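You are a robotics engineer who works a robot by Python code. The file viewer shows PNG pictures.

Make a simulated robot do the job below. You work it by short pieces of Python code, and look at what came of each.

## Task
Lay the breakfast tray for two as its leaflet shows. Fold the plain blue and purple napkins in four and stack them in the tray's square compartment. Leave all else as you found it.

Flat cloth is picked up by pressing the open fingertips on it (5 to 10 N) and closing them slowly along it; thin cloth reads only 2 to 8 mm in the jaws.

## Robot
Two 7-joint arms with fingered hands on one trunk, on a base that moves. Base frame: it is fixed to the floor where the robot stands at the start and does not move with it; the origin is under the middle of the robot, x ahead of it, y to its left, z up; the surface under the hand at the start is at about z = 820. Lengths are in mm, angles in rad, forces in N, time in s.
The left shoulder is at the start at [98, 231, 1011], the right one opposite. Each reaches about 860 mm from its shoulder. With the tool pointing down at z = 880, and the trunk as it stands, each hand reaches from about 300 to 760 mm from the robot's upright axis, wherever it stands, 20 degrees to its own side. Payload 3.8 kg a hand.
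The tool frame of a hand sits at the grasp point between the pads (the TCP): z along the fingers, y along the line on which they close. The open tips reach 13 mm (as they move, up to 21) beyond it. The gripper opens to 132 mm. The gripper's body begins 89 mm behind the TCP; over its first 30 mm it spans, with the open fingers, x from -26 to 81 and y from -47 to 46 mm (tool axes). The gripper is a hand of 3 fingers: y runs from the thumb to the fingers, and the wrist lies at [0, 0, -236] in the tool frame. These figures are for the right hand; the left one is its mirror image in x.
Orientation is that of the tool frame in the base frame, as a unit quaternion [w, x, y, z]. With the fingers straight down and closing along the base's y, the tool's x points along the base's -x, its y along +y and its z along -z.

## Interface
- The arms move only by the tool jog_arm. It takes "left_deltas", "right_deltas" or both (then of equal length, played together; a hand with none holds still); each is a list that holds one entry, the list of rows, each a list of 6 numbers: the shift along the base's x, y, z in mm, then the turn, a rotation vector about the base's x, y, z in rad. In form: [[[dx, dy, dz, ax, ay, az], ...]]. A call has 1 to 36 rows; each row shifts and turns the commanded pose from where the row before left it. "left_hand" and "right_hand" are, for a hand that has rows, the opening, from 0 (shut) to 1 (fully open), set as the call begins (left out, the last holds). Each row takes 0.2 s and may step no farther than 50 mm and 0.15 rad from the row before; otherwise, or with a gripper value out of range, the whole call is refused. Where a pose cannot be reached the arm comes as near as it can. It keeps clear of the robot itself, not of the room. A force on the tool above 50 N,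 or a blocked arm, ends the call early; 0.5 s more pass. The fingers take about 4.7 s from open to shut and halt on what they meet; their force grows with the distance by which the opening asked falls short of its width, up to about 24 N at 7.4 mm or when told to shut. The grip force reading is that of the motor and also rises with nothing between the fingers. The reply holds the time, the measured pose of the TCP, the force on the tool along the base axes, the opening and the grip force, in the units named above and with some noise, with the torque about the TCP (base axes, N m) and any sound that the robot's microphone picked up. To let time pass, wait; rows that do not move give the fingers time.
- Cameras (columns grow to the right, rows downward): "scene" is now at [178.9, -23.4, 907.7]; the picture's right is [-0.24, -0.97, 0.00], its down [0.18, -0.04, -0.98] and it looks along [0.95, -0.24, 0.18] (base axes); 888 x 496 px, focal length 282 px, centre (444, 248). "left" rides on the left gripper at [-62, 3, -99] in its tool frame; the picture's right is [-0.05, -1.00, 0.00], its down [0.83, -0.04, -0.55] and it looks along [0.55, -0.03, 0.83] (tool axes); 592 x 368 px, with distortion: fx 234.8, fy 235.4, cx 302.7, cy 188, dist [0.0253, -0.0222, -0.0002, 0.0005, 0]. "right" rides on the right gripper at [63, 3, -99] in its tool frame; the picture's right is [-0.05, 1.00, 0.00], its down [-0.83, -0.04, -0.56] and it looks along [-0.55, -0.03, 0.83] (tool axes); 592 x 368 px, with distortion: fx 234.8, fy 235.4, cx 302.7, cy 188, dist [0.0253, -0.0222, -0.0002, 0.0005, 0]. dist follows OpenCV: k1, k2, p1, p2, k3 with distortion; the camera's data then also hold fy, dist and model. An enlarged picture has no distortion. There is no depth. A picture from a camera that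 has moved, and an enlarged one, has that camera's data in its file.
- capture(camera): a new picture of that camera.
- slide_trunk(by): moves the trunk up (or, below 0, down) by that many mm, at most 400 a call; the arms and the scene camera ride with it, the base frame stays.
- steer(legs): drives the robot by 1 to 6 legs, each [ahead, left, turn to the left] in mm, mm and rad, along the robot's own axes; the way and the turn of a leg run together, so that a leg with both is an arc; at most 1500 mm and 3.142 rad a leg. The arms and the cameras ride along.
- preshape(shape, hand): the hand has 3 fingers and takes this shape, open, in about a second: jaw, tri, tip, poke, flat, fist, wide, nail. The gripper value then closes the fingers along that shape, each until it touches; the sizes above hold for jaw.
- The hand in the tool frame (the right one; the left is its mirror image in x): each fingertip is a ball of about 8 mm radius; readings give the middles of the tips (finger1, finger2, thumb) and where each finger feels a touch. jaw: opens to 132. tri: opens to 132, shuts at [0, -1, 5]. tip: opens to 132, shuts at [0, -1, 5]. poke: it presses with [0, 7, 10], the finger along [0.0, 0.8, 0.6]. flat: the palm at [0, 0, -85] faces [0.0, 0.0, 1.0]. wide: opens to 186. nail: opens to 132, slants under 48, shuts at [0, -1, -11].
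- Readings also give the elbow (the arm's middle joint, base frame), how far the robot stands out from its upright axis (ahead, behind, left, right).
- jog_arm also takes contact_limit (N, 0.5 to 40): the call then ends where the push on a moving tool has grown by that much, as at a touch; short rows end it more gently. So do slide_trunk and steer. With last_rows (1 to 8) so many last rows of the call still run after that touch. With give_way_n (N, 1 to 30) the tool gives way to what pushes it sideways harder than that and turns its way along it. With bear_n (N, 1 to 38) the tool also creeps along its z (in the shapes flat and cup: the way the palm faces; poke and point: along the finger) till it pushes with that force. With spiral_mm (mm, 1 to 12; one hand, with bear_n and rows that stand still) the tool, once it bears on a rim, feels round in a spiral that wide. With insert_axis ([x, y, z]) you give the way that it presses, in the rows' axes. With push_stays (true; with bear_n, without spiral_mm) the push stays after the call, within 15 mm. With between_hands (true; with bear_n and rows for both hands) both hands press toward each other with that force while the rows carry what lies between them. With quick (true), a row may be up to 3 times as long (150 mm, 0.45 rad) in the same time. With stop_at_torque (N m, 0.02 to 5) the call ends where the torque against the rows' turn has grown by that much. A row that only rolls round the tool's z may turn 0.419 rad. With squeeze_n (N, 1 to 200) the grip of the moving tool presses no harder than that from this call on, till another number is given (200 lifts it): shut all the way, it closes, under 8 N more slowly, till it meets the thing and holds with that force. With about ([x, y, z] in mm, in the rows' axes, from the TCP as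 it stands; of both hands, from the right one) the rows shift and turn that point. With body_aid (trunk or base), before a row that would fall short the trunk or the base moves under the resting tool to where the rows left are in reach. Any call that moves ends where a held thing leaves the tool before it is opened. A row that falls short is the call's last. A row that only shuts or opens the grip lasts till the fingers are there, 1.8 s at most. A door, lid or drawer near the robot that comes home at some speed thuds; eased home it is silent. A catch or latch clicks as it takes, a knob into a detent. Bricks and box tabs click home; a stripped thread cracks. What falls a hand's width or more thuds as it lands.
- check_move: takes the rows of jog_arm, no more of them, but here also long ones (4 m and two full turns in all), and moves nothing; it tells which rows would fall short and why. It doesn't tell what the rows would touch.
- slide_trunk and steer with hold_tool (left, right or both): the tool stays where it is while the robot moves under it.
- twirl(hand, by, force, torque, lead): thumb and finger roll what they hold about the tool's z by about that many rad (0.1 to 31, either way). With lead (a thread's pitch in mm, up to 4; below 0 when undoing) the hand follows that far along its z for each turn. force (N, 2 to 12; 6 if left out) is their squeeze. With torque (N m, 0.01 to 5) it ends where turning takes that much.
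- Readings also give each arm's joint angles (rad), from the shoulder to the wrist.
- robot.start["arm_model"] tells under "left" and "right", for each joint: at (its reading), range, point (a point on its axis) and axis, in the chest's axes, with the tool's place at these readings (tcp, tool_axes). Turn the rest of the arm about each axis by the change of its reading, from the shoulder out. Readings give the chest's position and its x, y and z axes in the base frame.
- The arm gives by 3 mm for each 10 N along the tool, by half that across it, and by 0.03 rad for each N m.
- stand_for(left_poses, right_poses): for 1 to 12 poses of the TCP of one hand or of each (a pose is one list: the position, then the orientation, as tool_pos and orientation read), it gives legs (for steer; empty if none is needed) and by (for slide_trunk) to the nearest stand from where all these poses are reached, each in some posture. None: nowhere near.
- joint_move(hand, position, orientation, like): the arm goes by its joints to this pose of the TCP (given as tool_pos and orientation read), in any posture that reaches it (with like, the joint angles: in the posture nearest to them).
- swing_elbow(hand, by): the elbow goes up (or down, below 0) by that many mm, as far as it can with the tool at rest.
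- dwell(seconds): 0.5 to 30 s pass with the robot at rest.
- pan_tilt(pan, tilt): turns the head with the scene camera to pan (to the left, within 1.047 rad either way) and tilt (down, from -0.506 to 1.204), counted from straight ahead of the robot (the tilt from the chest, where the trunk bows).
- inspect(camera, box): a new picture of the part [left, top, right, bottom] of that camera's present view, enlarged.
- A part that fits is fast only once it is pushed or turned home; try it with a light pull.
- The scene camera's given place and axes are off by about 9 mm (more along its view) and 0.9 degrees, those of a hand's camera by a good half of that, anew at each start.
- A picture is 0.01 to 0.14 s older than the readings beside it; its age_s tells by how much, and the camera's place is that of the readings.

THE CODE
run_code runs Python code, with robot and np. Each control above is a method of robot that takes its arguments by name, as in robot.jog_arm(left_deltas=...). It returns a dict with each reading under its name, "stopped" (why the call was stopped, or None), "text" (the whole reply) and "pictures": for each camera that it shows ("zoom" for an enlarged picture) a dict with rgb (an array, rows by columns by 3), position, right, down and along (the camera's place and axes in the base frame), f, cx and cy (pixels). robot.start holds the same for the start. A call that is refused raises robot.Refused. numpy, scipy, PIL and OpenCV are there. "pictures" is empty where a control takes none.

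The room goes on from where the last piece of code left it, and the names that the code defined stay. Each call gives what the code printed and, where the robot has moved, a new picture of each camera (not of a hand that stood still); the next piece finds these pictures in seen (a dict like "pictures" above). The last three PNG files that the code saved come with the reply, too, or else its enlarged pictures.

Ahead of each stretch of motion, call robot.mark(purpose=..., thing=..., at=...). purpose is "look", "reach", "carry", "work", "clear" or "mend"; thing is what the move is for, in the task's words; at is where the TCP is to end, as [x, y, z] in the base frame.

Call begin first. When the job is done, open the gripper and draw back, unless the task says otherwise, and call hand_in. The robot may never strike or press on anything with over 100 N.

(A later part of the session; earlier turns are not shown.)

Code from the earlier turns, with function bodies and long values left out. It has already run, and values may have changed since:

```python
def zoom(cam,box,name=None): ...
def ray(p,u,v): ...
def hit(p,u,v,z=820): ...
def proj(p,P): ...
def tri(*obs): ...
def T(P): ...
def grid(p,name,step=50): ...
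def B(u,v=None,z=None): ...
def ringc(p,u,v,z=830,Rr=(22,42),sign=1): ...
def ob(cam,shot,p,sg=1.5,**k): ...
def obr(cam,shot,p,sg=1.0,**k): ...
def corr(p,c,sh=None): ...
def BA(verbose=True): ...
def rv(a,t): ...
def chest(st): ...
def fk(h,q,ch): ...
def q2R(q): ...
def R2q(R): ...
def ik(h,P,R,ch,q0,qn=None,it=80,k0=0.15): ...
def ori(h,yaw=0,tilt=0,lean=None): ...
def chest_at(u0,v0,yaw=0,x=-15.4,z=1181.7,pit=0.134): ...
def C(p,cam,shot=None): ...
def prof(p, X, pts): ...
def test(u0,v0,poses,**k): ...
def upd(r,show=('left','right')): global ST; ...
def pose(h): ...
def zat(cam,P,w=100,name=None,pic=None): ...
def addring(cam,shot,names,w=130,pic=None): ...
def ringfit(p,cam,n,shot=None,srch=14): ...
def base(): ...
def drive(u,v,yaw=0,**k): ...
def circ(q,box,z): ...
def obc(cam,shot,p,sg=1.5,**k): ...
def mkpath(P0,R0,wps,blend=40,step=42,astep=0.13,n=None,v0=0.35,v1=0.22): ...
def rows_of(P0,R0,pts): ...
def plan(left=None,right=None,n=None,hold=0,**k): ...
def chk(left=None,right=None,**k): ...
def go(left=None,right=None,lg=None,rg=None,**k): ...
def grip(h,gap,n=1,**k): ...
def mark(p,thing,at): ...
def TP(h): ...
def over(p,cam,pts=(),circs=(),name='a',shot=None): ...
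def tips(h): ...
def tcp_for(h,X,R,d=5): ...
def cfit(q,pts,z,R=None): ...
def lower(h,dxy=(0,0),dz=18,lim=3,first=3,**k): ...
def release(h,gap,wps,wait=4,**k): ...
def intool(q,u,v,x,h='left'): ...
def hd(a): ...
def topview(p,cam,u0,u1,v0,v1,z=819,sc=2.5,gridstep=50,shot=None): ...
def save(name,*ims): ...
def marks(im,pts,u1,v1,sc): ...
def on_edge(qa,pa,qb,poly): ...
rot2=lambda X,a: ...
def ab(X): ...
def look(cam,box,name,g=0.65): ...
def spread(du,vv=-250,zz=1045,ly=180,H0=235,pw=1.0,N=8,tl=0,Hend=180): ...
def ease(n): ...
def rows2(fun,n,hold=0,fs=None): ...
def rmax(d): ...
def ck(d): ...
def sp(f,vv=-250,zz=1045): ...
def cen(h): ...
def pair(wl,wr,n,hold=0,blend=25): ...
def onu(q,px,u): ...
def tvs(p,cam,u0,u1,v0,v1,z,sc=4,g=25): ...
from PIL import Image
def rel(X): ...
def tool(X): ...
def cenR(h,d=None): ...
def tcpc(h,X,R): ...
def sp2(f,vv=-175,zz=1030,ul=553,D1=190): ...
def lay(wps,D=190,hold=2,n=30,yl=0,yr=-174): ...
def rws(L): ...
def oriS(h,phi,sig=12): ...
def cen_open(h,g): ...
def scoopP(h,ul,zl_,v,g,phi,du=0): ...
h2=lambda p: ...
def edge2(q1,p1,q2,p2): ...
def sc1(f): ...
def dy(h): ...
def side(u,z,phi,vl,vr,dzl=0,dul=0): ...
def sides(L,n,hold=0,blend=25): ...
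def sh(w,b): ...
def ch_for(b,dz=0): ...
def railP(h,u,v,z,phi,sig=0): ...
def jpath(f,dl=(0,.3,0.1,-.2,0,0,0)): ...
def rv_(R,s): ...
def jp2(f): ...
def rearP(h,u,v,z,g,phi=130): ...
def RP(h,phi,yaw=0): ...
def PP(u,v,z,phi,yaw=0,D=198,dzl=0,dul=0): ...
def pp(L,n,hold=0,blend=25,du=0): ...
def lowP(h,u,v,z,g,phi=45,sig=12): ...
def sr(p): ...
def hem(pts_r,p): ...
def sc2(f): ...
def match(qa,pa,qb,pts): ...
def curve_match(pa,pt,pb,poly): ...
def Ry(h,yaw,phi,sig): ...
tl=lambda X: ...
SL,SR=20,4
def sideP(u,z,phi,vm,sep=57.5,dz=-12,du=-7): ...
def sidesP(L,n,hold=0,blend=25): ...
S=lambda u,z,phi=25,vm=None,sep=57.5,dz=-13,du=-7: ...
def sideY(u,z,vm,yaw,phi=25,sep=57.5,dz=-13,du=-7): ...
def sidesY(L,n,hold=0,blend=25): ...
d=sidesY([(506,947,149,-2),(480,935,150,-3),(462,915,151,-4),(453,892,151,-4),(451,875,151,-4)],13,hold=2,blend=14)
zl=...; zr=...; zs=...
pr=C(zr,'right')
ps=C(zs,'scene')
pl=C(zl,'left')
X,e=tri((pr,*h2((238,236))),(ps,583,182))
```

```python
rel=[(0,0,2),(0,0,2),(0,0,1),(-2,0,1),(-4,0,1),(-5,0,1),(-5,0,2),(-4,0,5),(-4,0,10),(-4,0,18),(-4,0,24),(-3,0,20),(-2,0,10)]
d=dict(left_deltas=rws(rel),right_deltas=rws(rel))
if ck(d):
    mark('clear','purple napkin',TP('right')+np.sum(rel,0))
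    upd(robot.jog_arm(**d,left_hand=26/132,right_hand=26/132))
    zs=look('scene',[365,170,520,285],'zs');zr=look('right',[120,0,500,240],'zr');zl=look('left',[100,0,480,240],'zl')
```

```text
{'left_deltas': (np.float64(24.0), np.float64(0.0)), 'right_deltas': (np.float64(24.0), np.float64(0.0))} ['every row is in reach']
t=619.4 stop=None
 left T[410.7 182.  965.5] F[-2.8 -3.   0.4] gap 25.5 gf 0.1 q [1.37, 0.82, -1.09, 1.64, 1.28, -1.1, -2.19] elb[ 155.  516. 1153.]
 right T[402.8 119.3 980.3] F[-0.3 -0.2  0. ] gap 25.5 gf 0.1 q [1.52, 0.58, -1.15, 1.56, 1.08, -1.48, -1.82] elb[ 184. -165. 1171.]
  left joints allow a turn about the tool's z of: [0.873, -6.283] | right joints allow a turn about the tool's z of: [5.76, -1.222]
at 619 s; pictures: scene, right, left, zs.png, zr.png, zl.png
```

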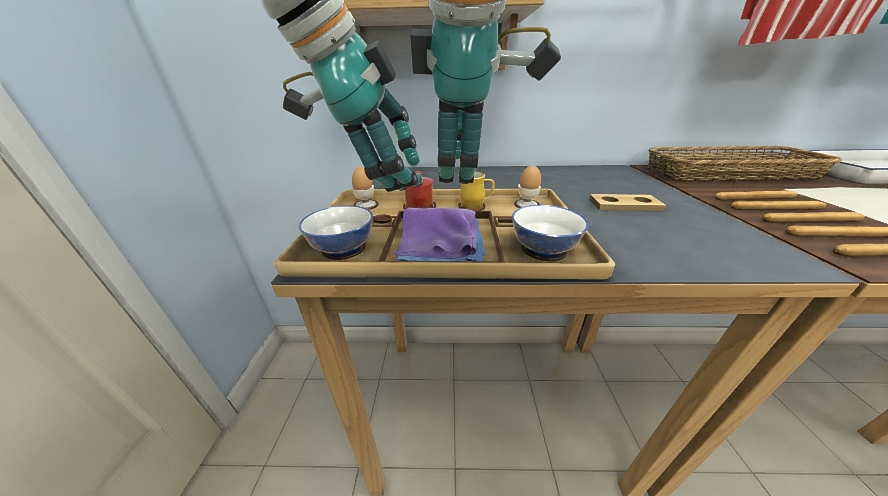

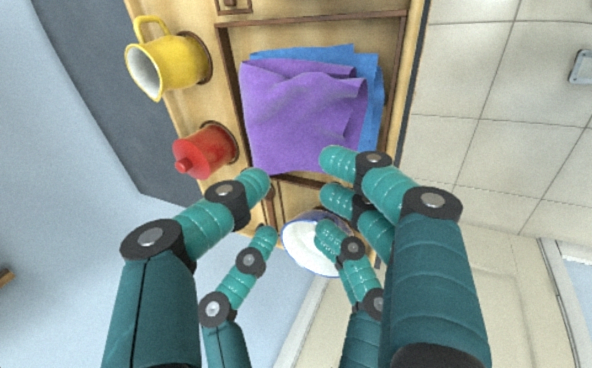

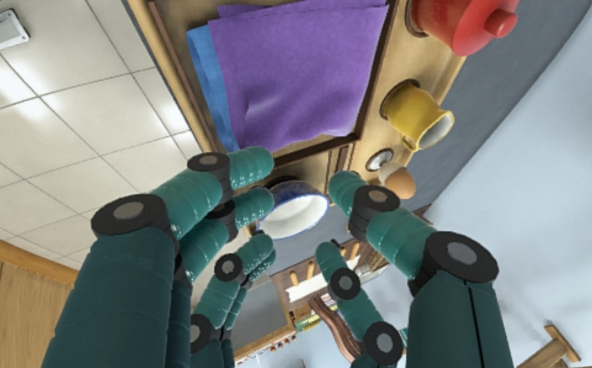

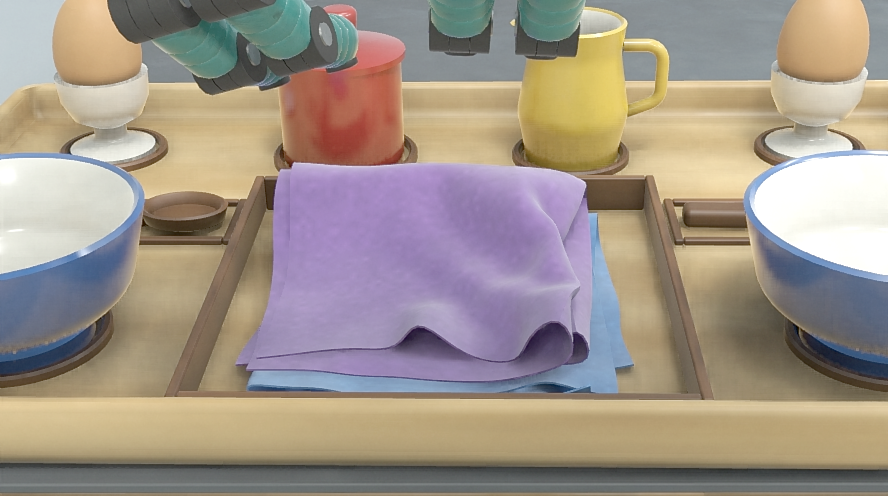

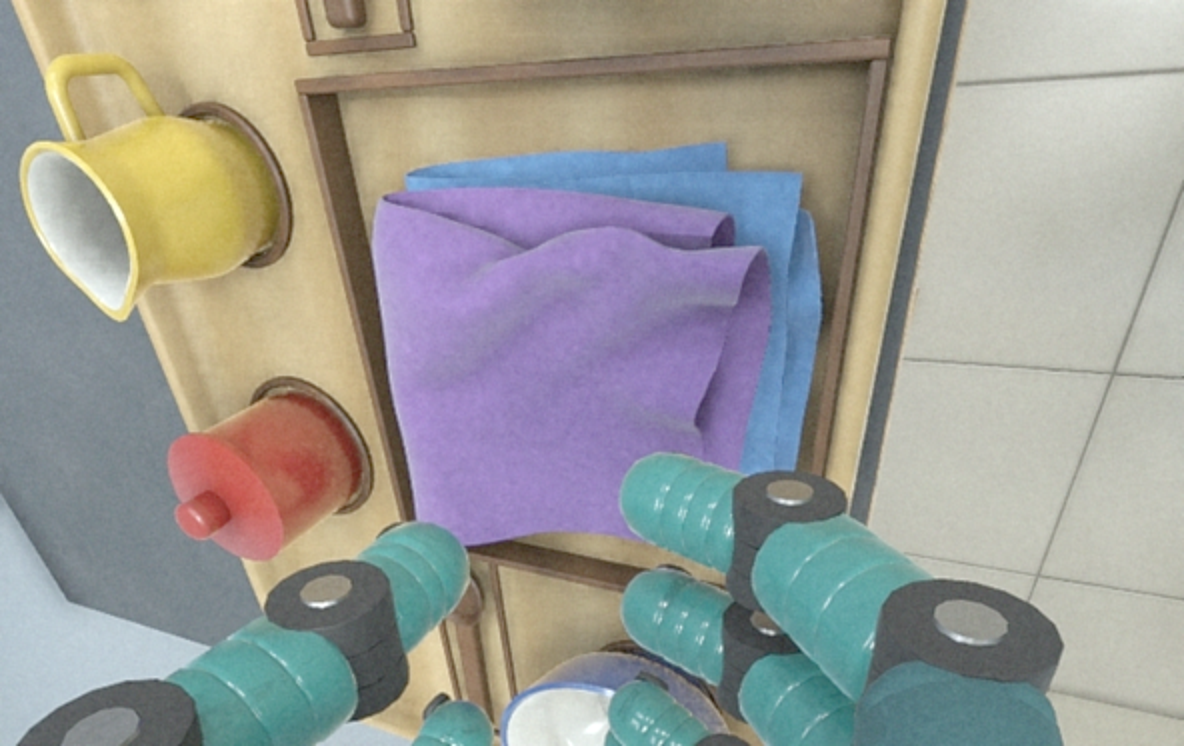

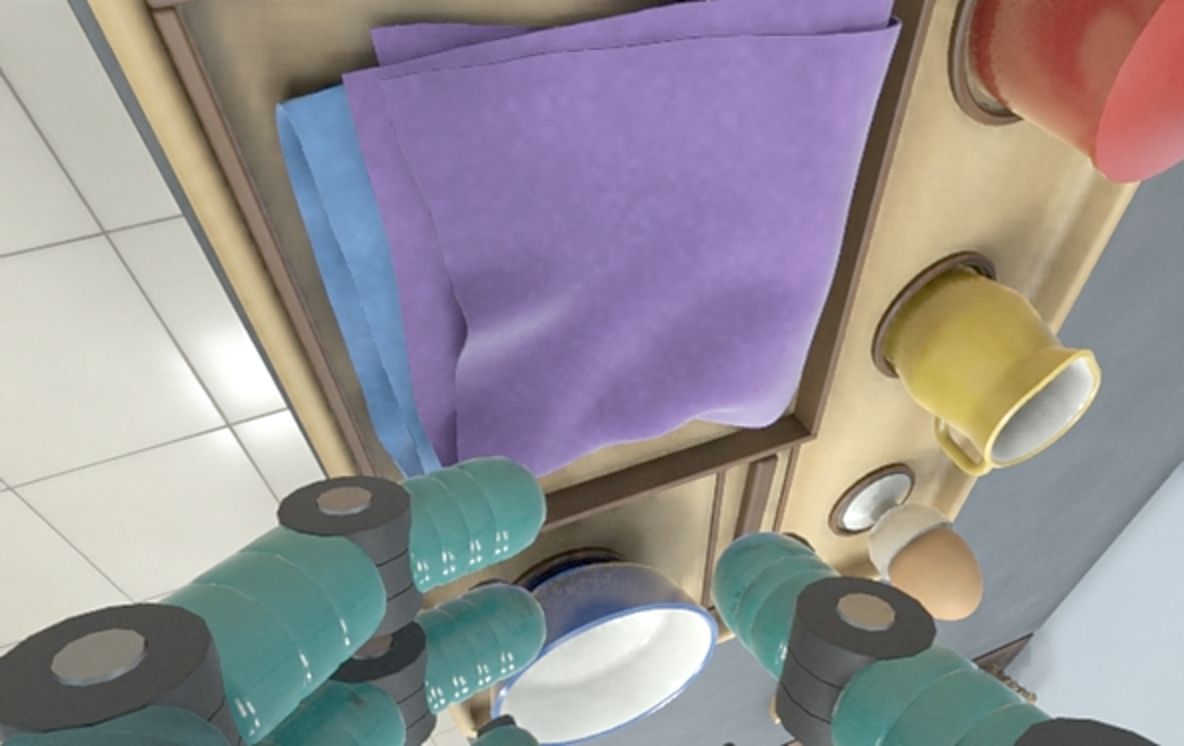

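```python
pr=C(zr,'right');ps=C(zs,'scene');pl=C(zl,'left')
for nm,a,b in [('loop top',(745,275),(550,322)),('loop edge',(760,247),(571,335)),('bump',(697,424),(419,326)),('edge bulge',(610,228),(579,288)),('far corner',(383,197),(585,182)),('lower loop',(728,213),(588,345))]:
    X,e=tri((pr,*h2(a)),(ps,*b));print('R',nm,T(X),e)
for nm,a,b in [('c1',(372,30),(235,364)),('c3',(342,75),(246,370)),('c4',(379,81),(255,357)),('bump',(467,330),(419,326)),('far L',(897,18),(291,165))]:
    X,e=tri((pl,*h2(a)),(ps,*b));print('L',nm,T(X),e)
zs=look('scene',[395,200,490,268],'zs',0.8)
```

```text
R loop top [402.9 106.6 854. ] [0.2, 0.2]
R loop edge [399.8  99.9 850.8] [0.5, 0.5]
R bump [418.  153.8 845.3] [2.4, 2.4]
R edge bulge [445.4  94.7 844.4] [1.9, 1.9]
R far corner [520.   84.9 853.5] [0.2, 0.2]
R lower loop [411.6  93.1 839.7] [1.0, 1.0]
L c1 [406.5 217.2 835.1] [0.7, 0.7]
L c3 [397.8 211.6 838.2] [0.7, 0.7]
L c4 [404.8 209.5 839. ] [0.7, 0.7]
L bump [409.1 152.1 848.2] [1.0, 1.0]
L far L [520.  209.7 861.8] [1.1, 1.1]
at 619 s; pictures: zs.png
```

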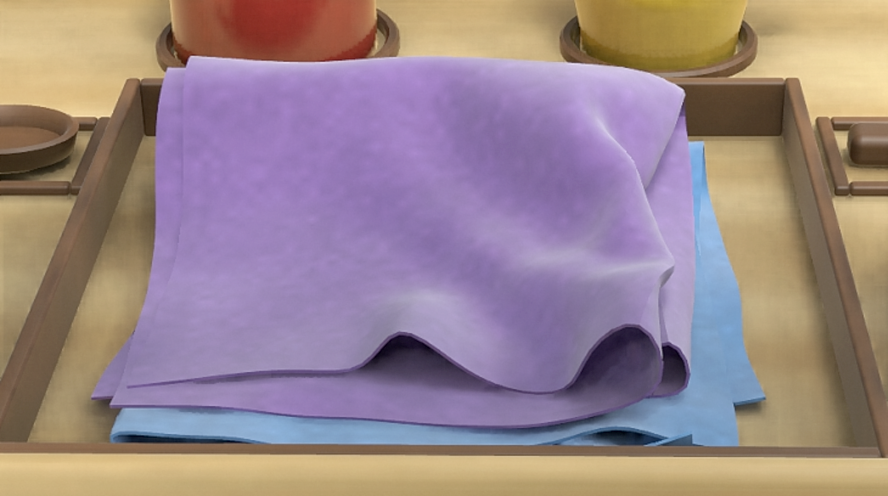

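```python
RLf=oriS('left',25,10);RRf=oriS('right',25,10)
Wl=[(np.array([290,330,1075.]),RLf)];Wr=[(np.array([290,-60,1075.]),RRf)]
t=chk(Wl,Wr,n=12)
if 'every row' in t:
    mark('clear','purple napkin',Wr[0][0])
    go(left=Wl,right=Wr,lg=132,rg=132,n=14,hold=5)
    zs=look('scene',[265,145,625,290],'zs',0.8);zs2=look('scene',[385,190,500,275],'zs2',0.8)
```

```text
12 rows: every row is in reach
left fingertips at the last pose, as now bent (base frame): [[347.0, 266.0, 1060.0], [339.0, 243.0, 1064.0], [381.0, 246.0, 1082.0]]
right fingertips at the last pose, as now bent (base frame): [[249.0, -134.0, 1059.0], [253.0, -111.0, 1063.0], [288.0, -132.0, 1081.0]]
t=623.3 stop=None
 left T[ 289.8  329.9 1074.7] F[-2.6 -2.4  0.9] gap 130.9 gf 0.0 q [1.42, 1.37, -0.95, 2.2, 1.48, -1.36, -1.97] elb[  53.  633. 1244.]
 right T[ 290.   -60.5 1074.9] F[-0.6  0.3  0.7] gap 130.9 gf 0.1 q [1.36, 1.32, -0.85, 2.18, 1.47, -1.42, -1.99] elb[  59. -362. 1227.]
  left_mean force: [-3.29, -1.64, 0.84] | right_mean force: [-0.38, 0.25, 0.31] | left joints allow a turn about the tool's z of: [1.047, -4.887] | right joints allow a turn about the tool's z of: [5.061, -0.873]
at 623 s; pictures: scene, right, left, zs.png, zs2.png
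```

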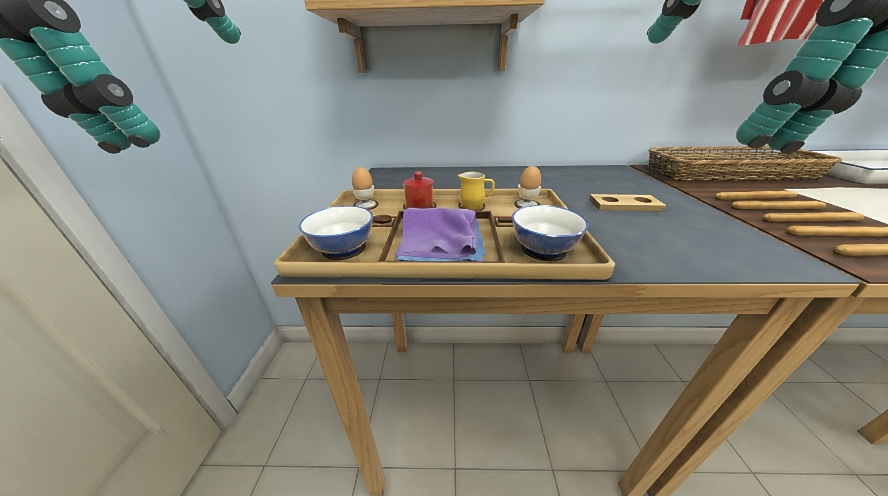

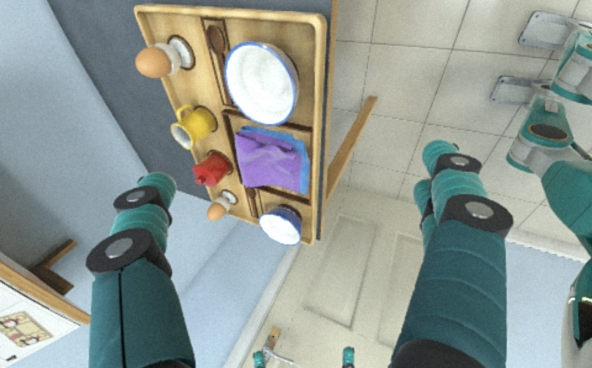

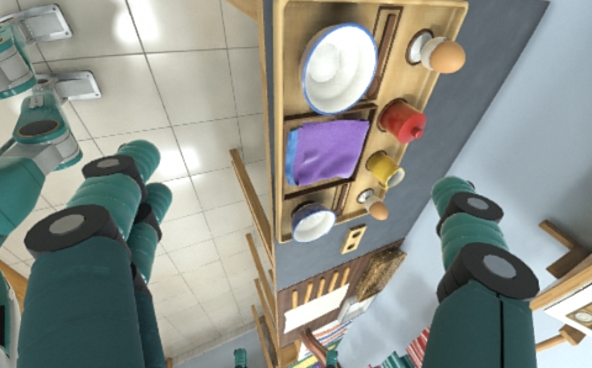

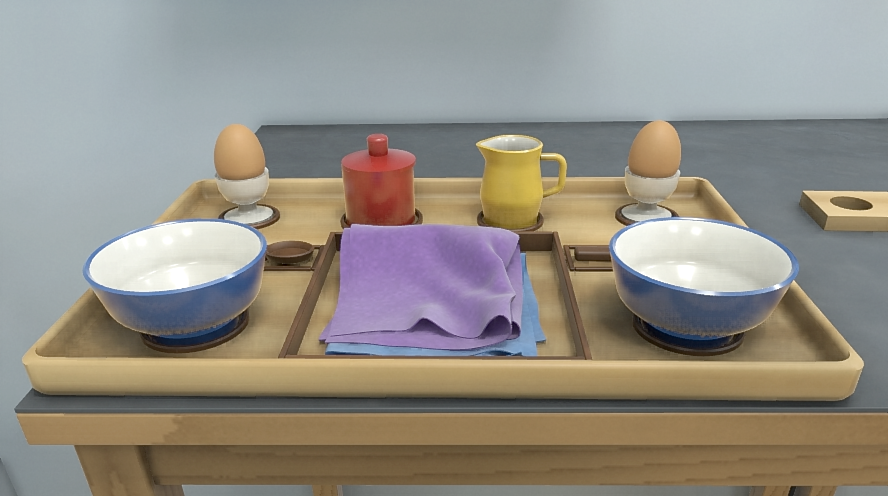

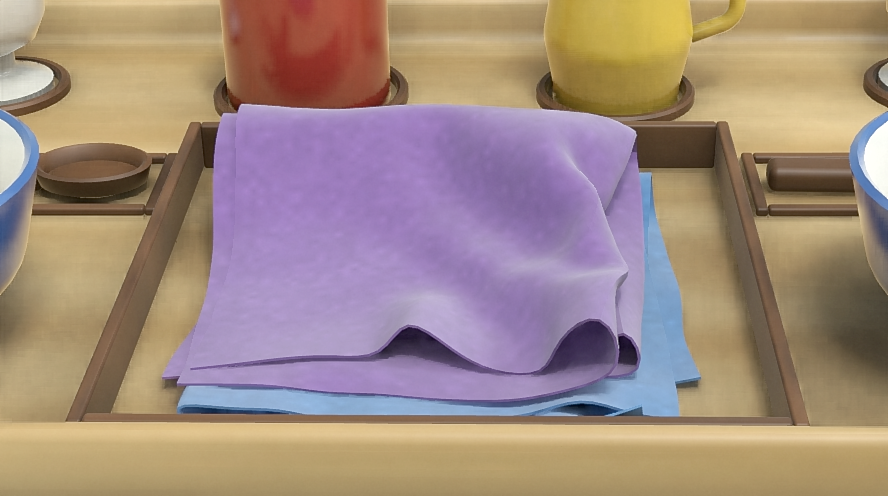

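```python
import glob,os
print([(f,int(os.path.getmtime(f))%100000) for f in sorted(glob.glob('*.png'),key=os.path.getmtime)][:60], os.getcwd())
zr=look('right',[100,0,380,255],'zr');zl=look('left',[230,0,510,255],'zl')
```

```text
[('a.png', 66016), ('b.png', 66089), ('c.png', 66090), ('zr3.png', 66324), ('zr4.png', 66422), ('z3.png', 66948), ('z1.png', 68779), ('z2.png', 68780), ('s.png', 69046), ('r.png', 69046), ('l.png', 69047), ('zA.png', 70650), ('zB.png', 70654), ('tv.png', 71344), ('scene_now.png', 72148), ('right_now.png', 72149), ('left_now.png', 72150), ('zs0.png', 72655), ('zr2.png', 72744), ('zl2.png', 72744), ('zr.png', 72881), ('zl.png', 72882), ('zs.png', 72938), ('zs2.png', 72939)] /workdir/runs/start0
at 623 s; pictures: zr.png, zl.png
```

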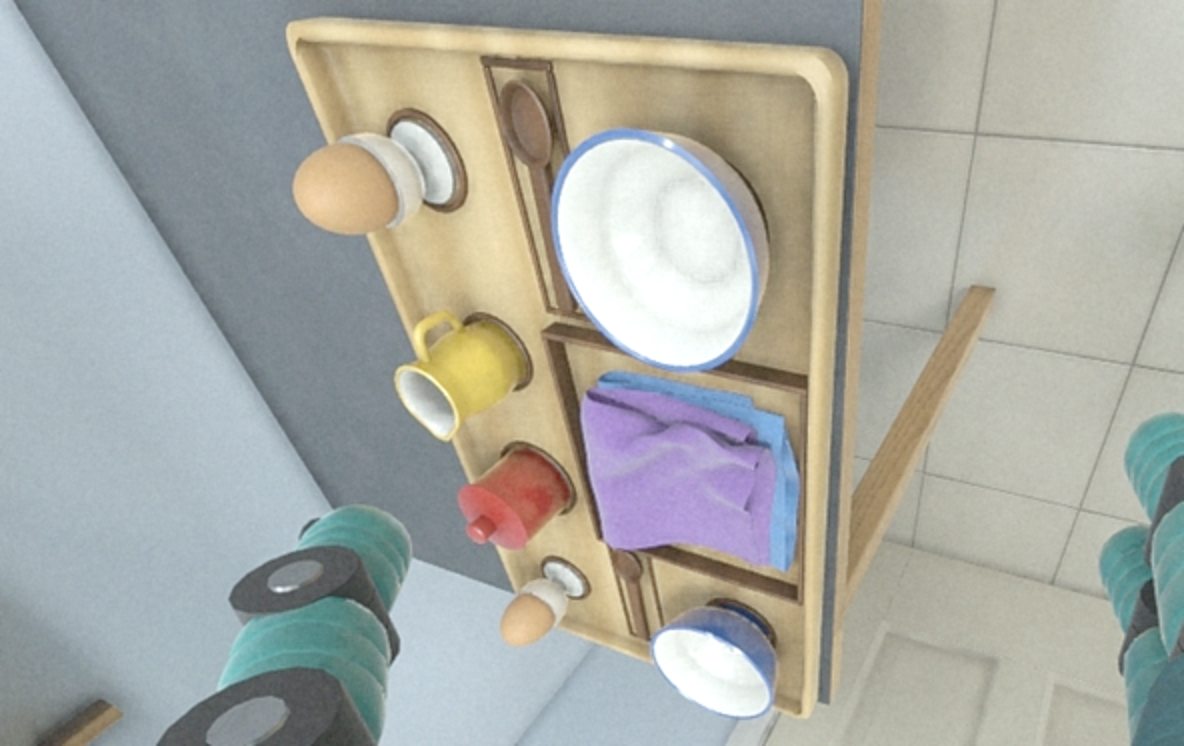

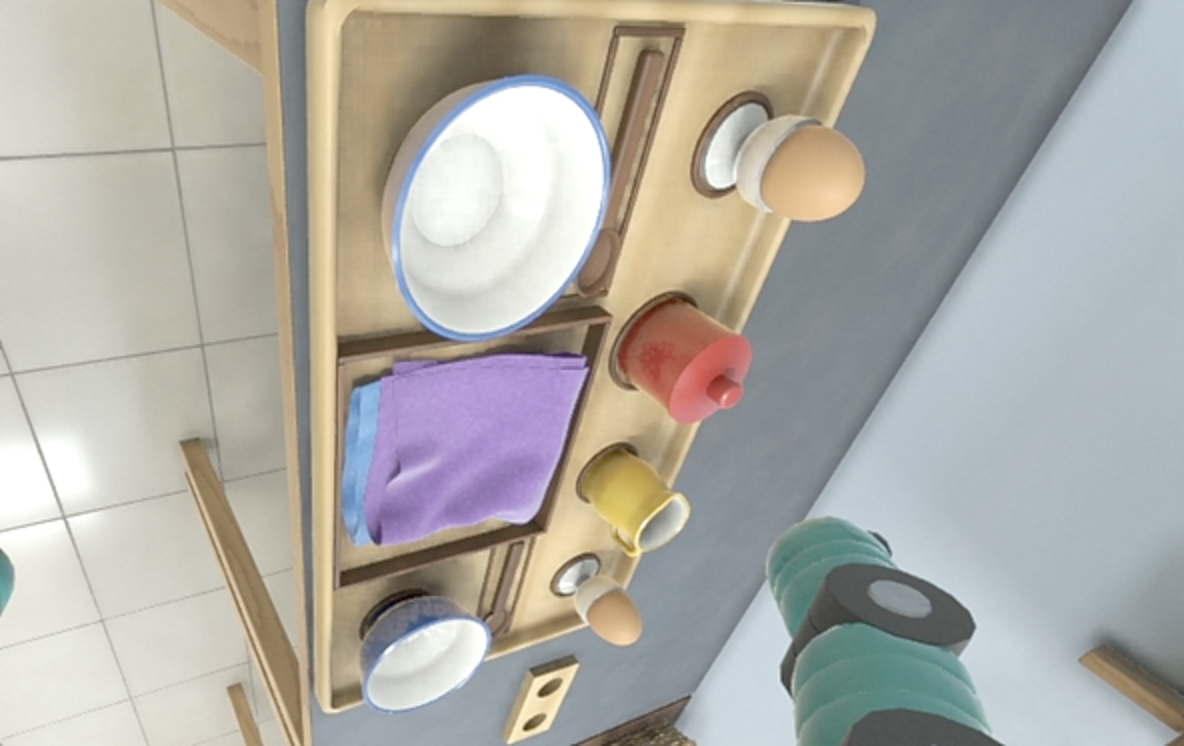

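```python
z=zoom('right',[0,280,110,368],None);Image.fromarray(z['rgb']).resize((1184,746),Image.BICUBIC).rotate(-90,expand=True).save('leaf.png')
```

```text
at 623 s; pictures: leaf.png
```

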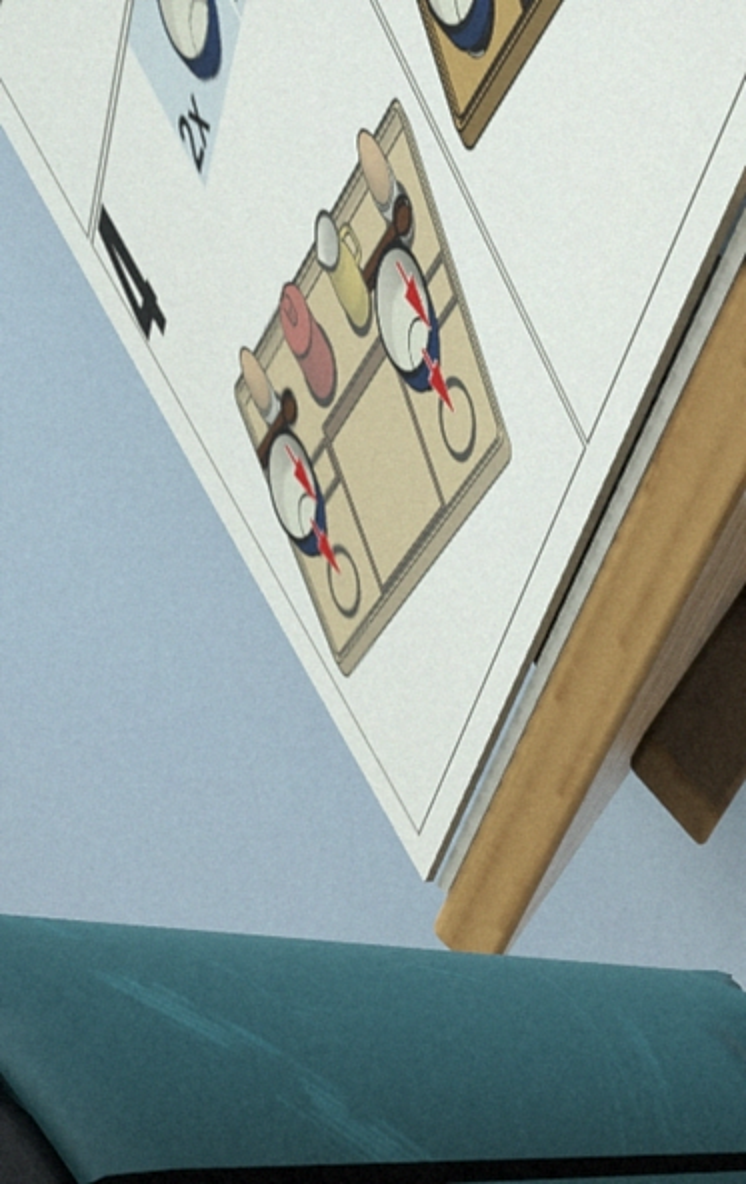

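Request:
hand_in()

```text
Handed in.
```

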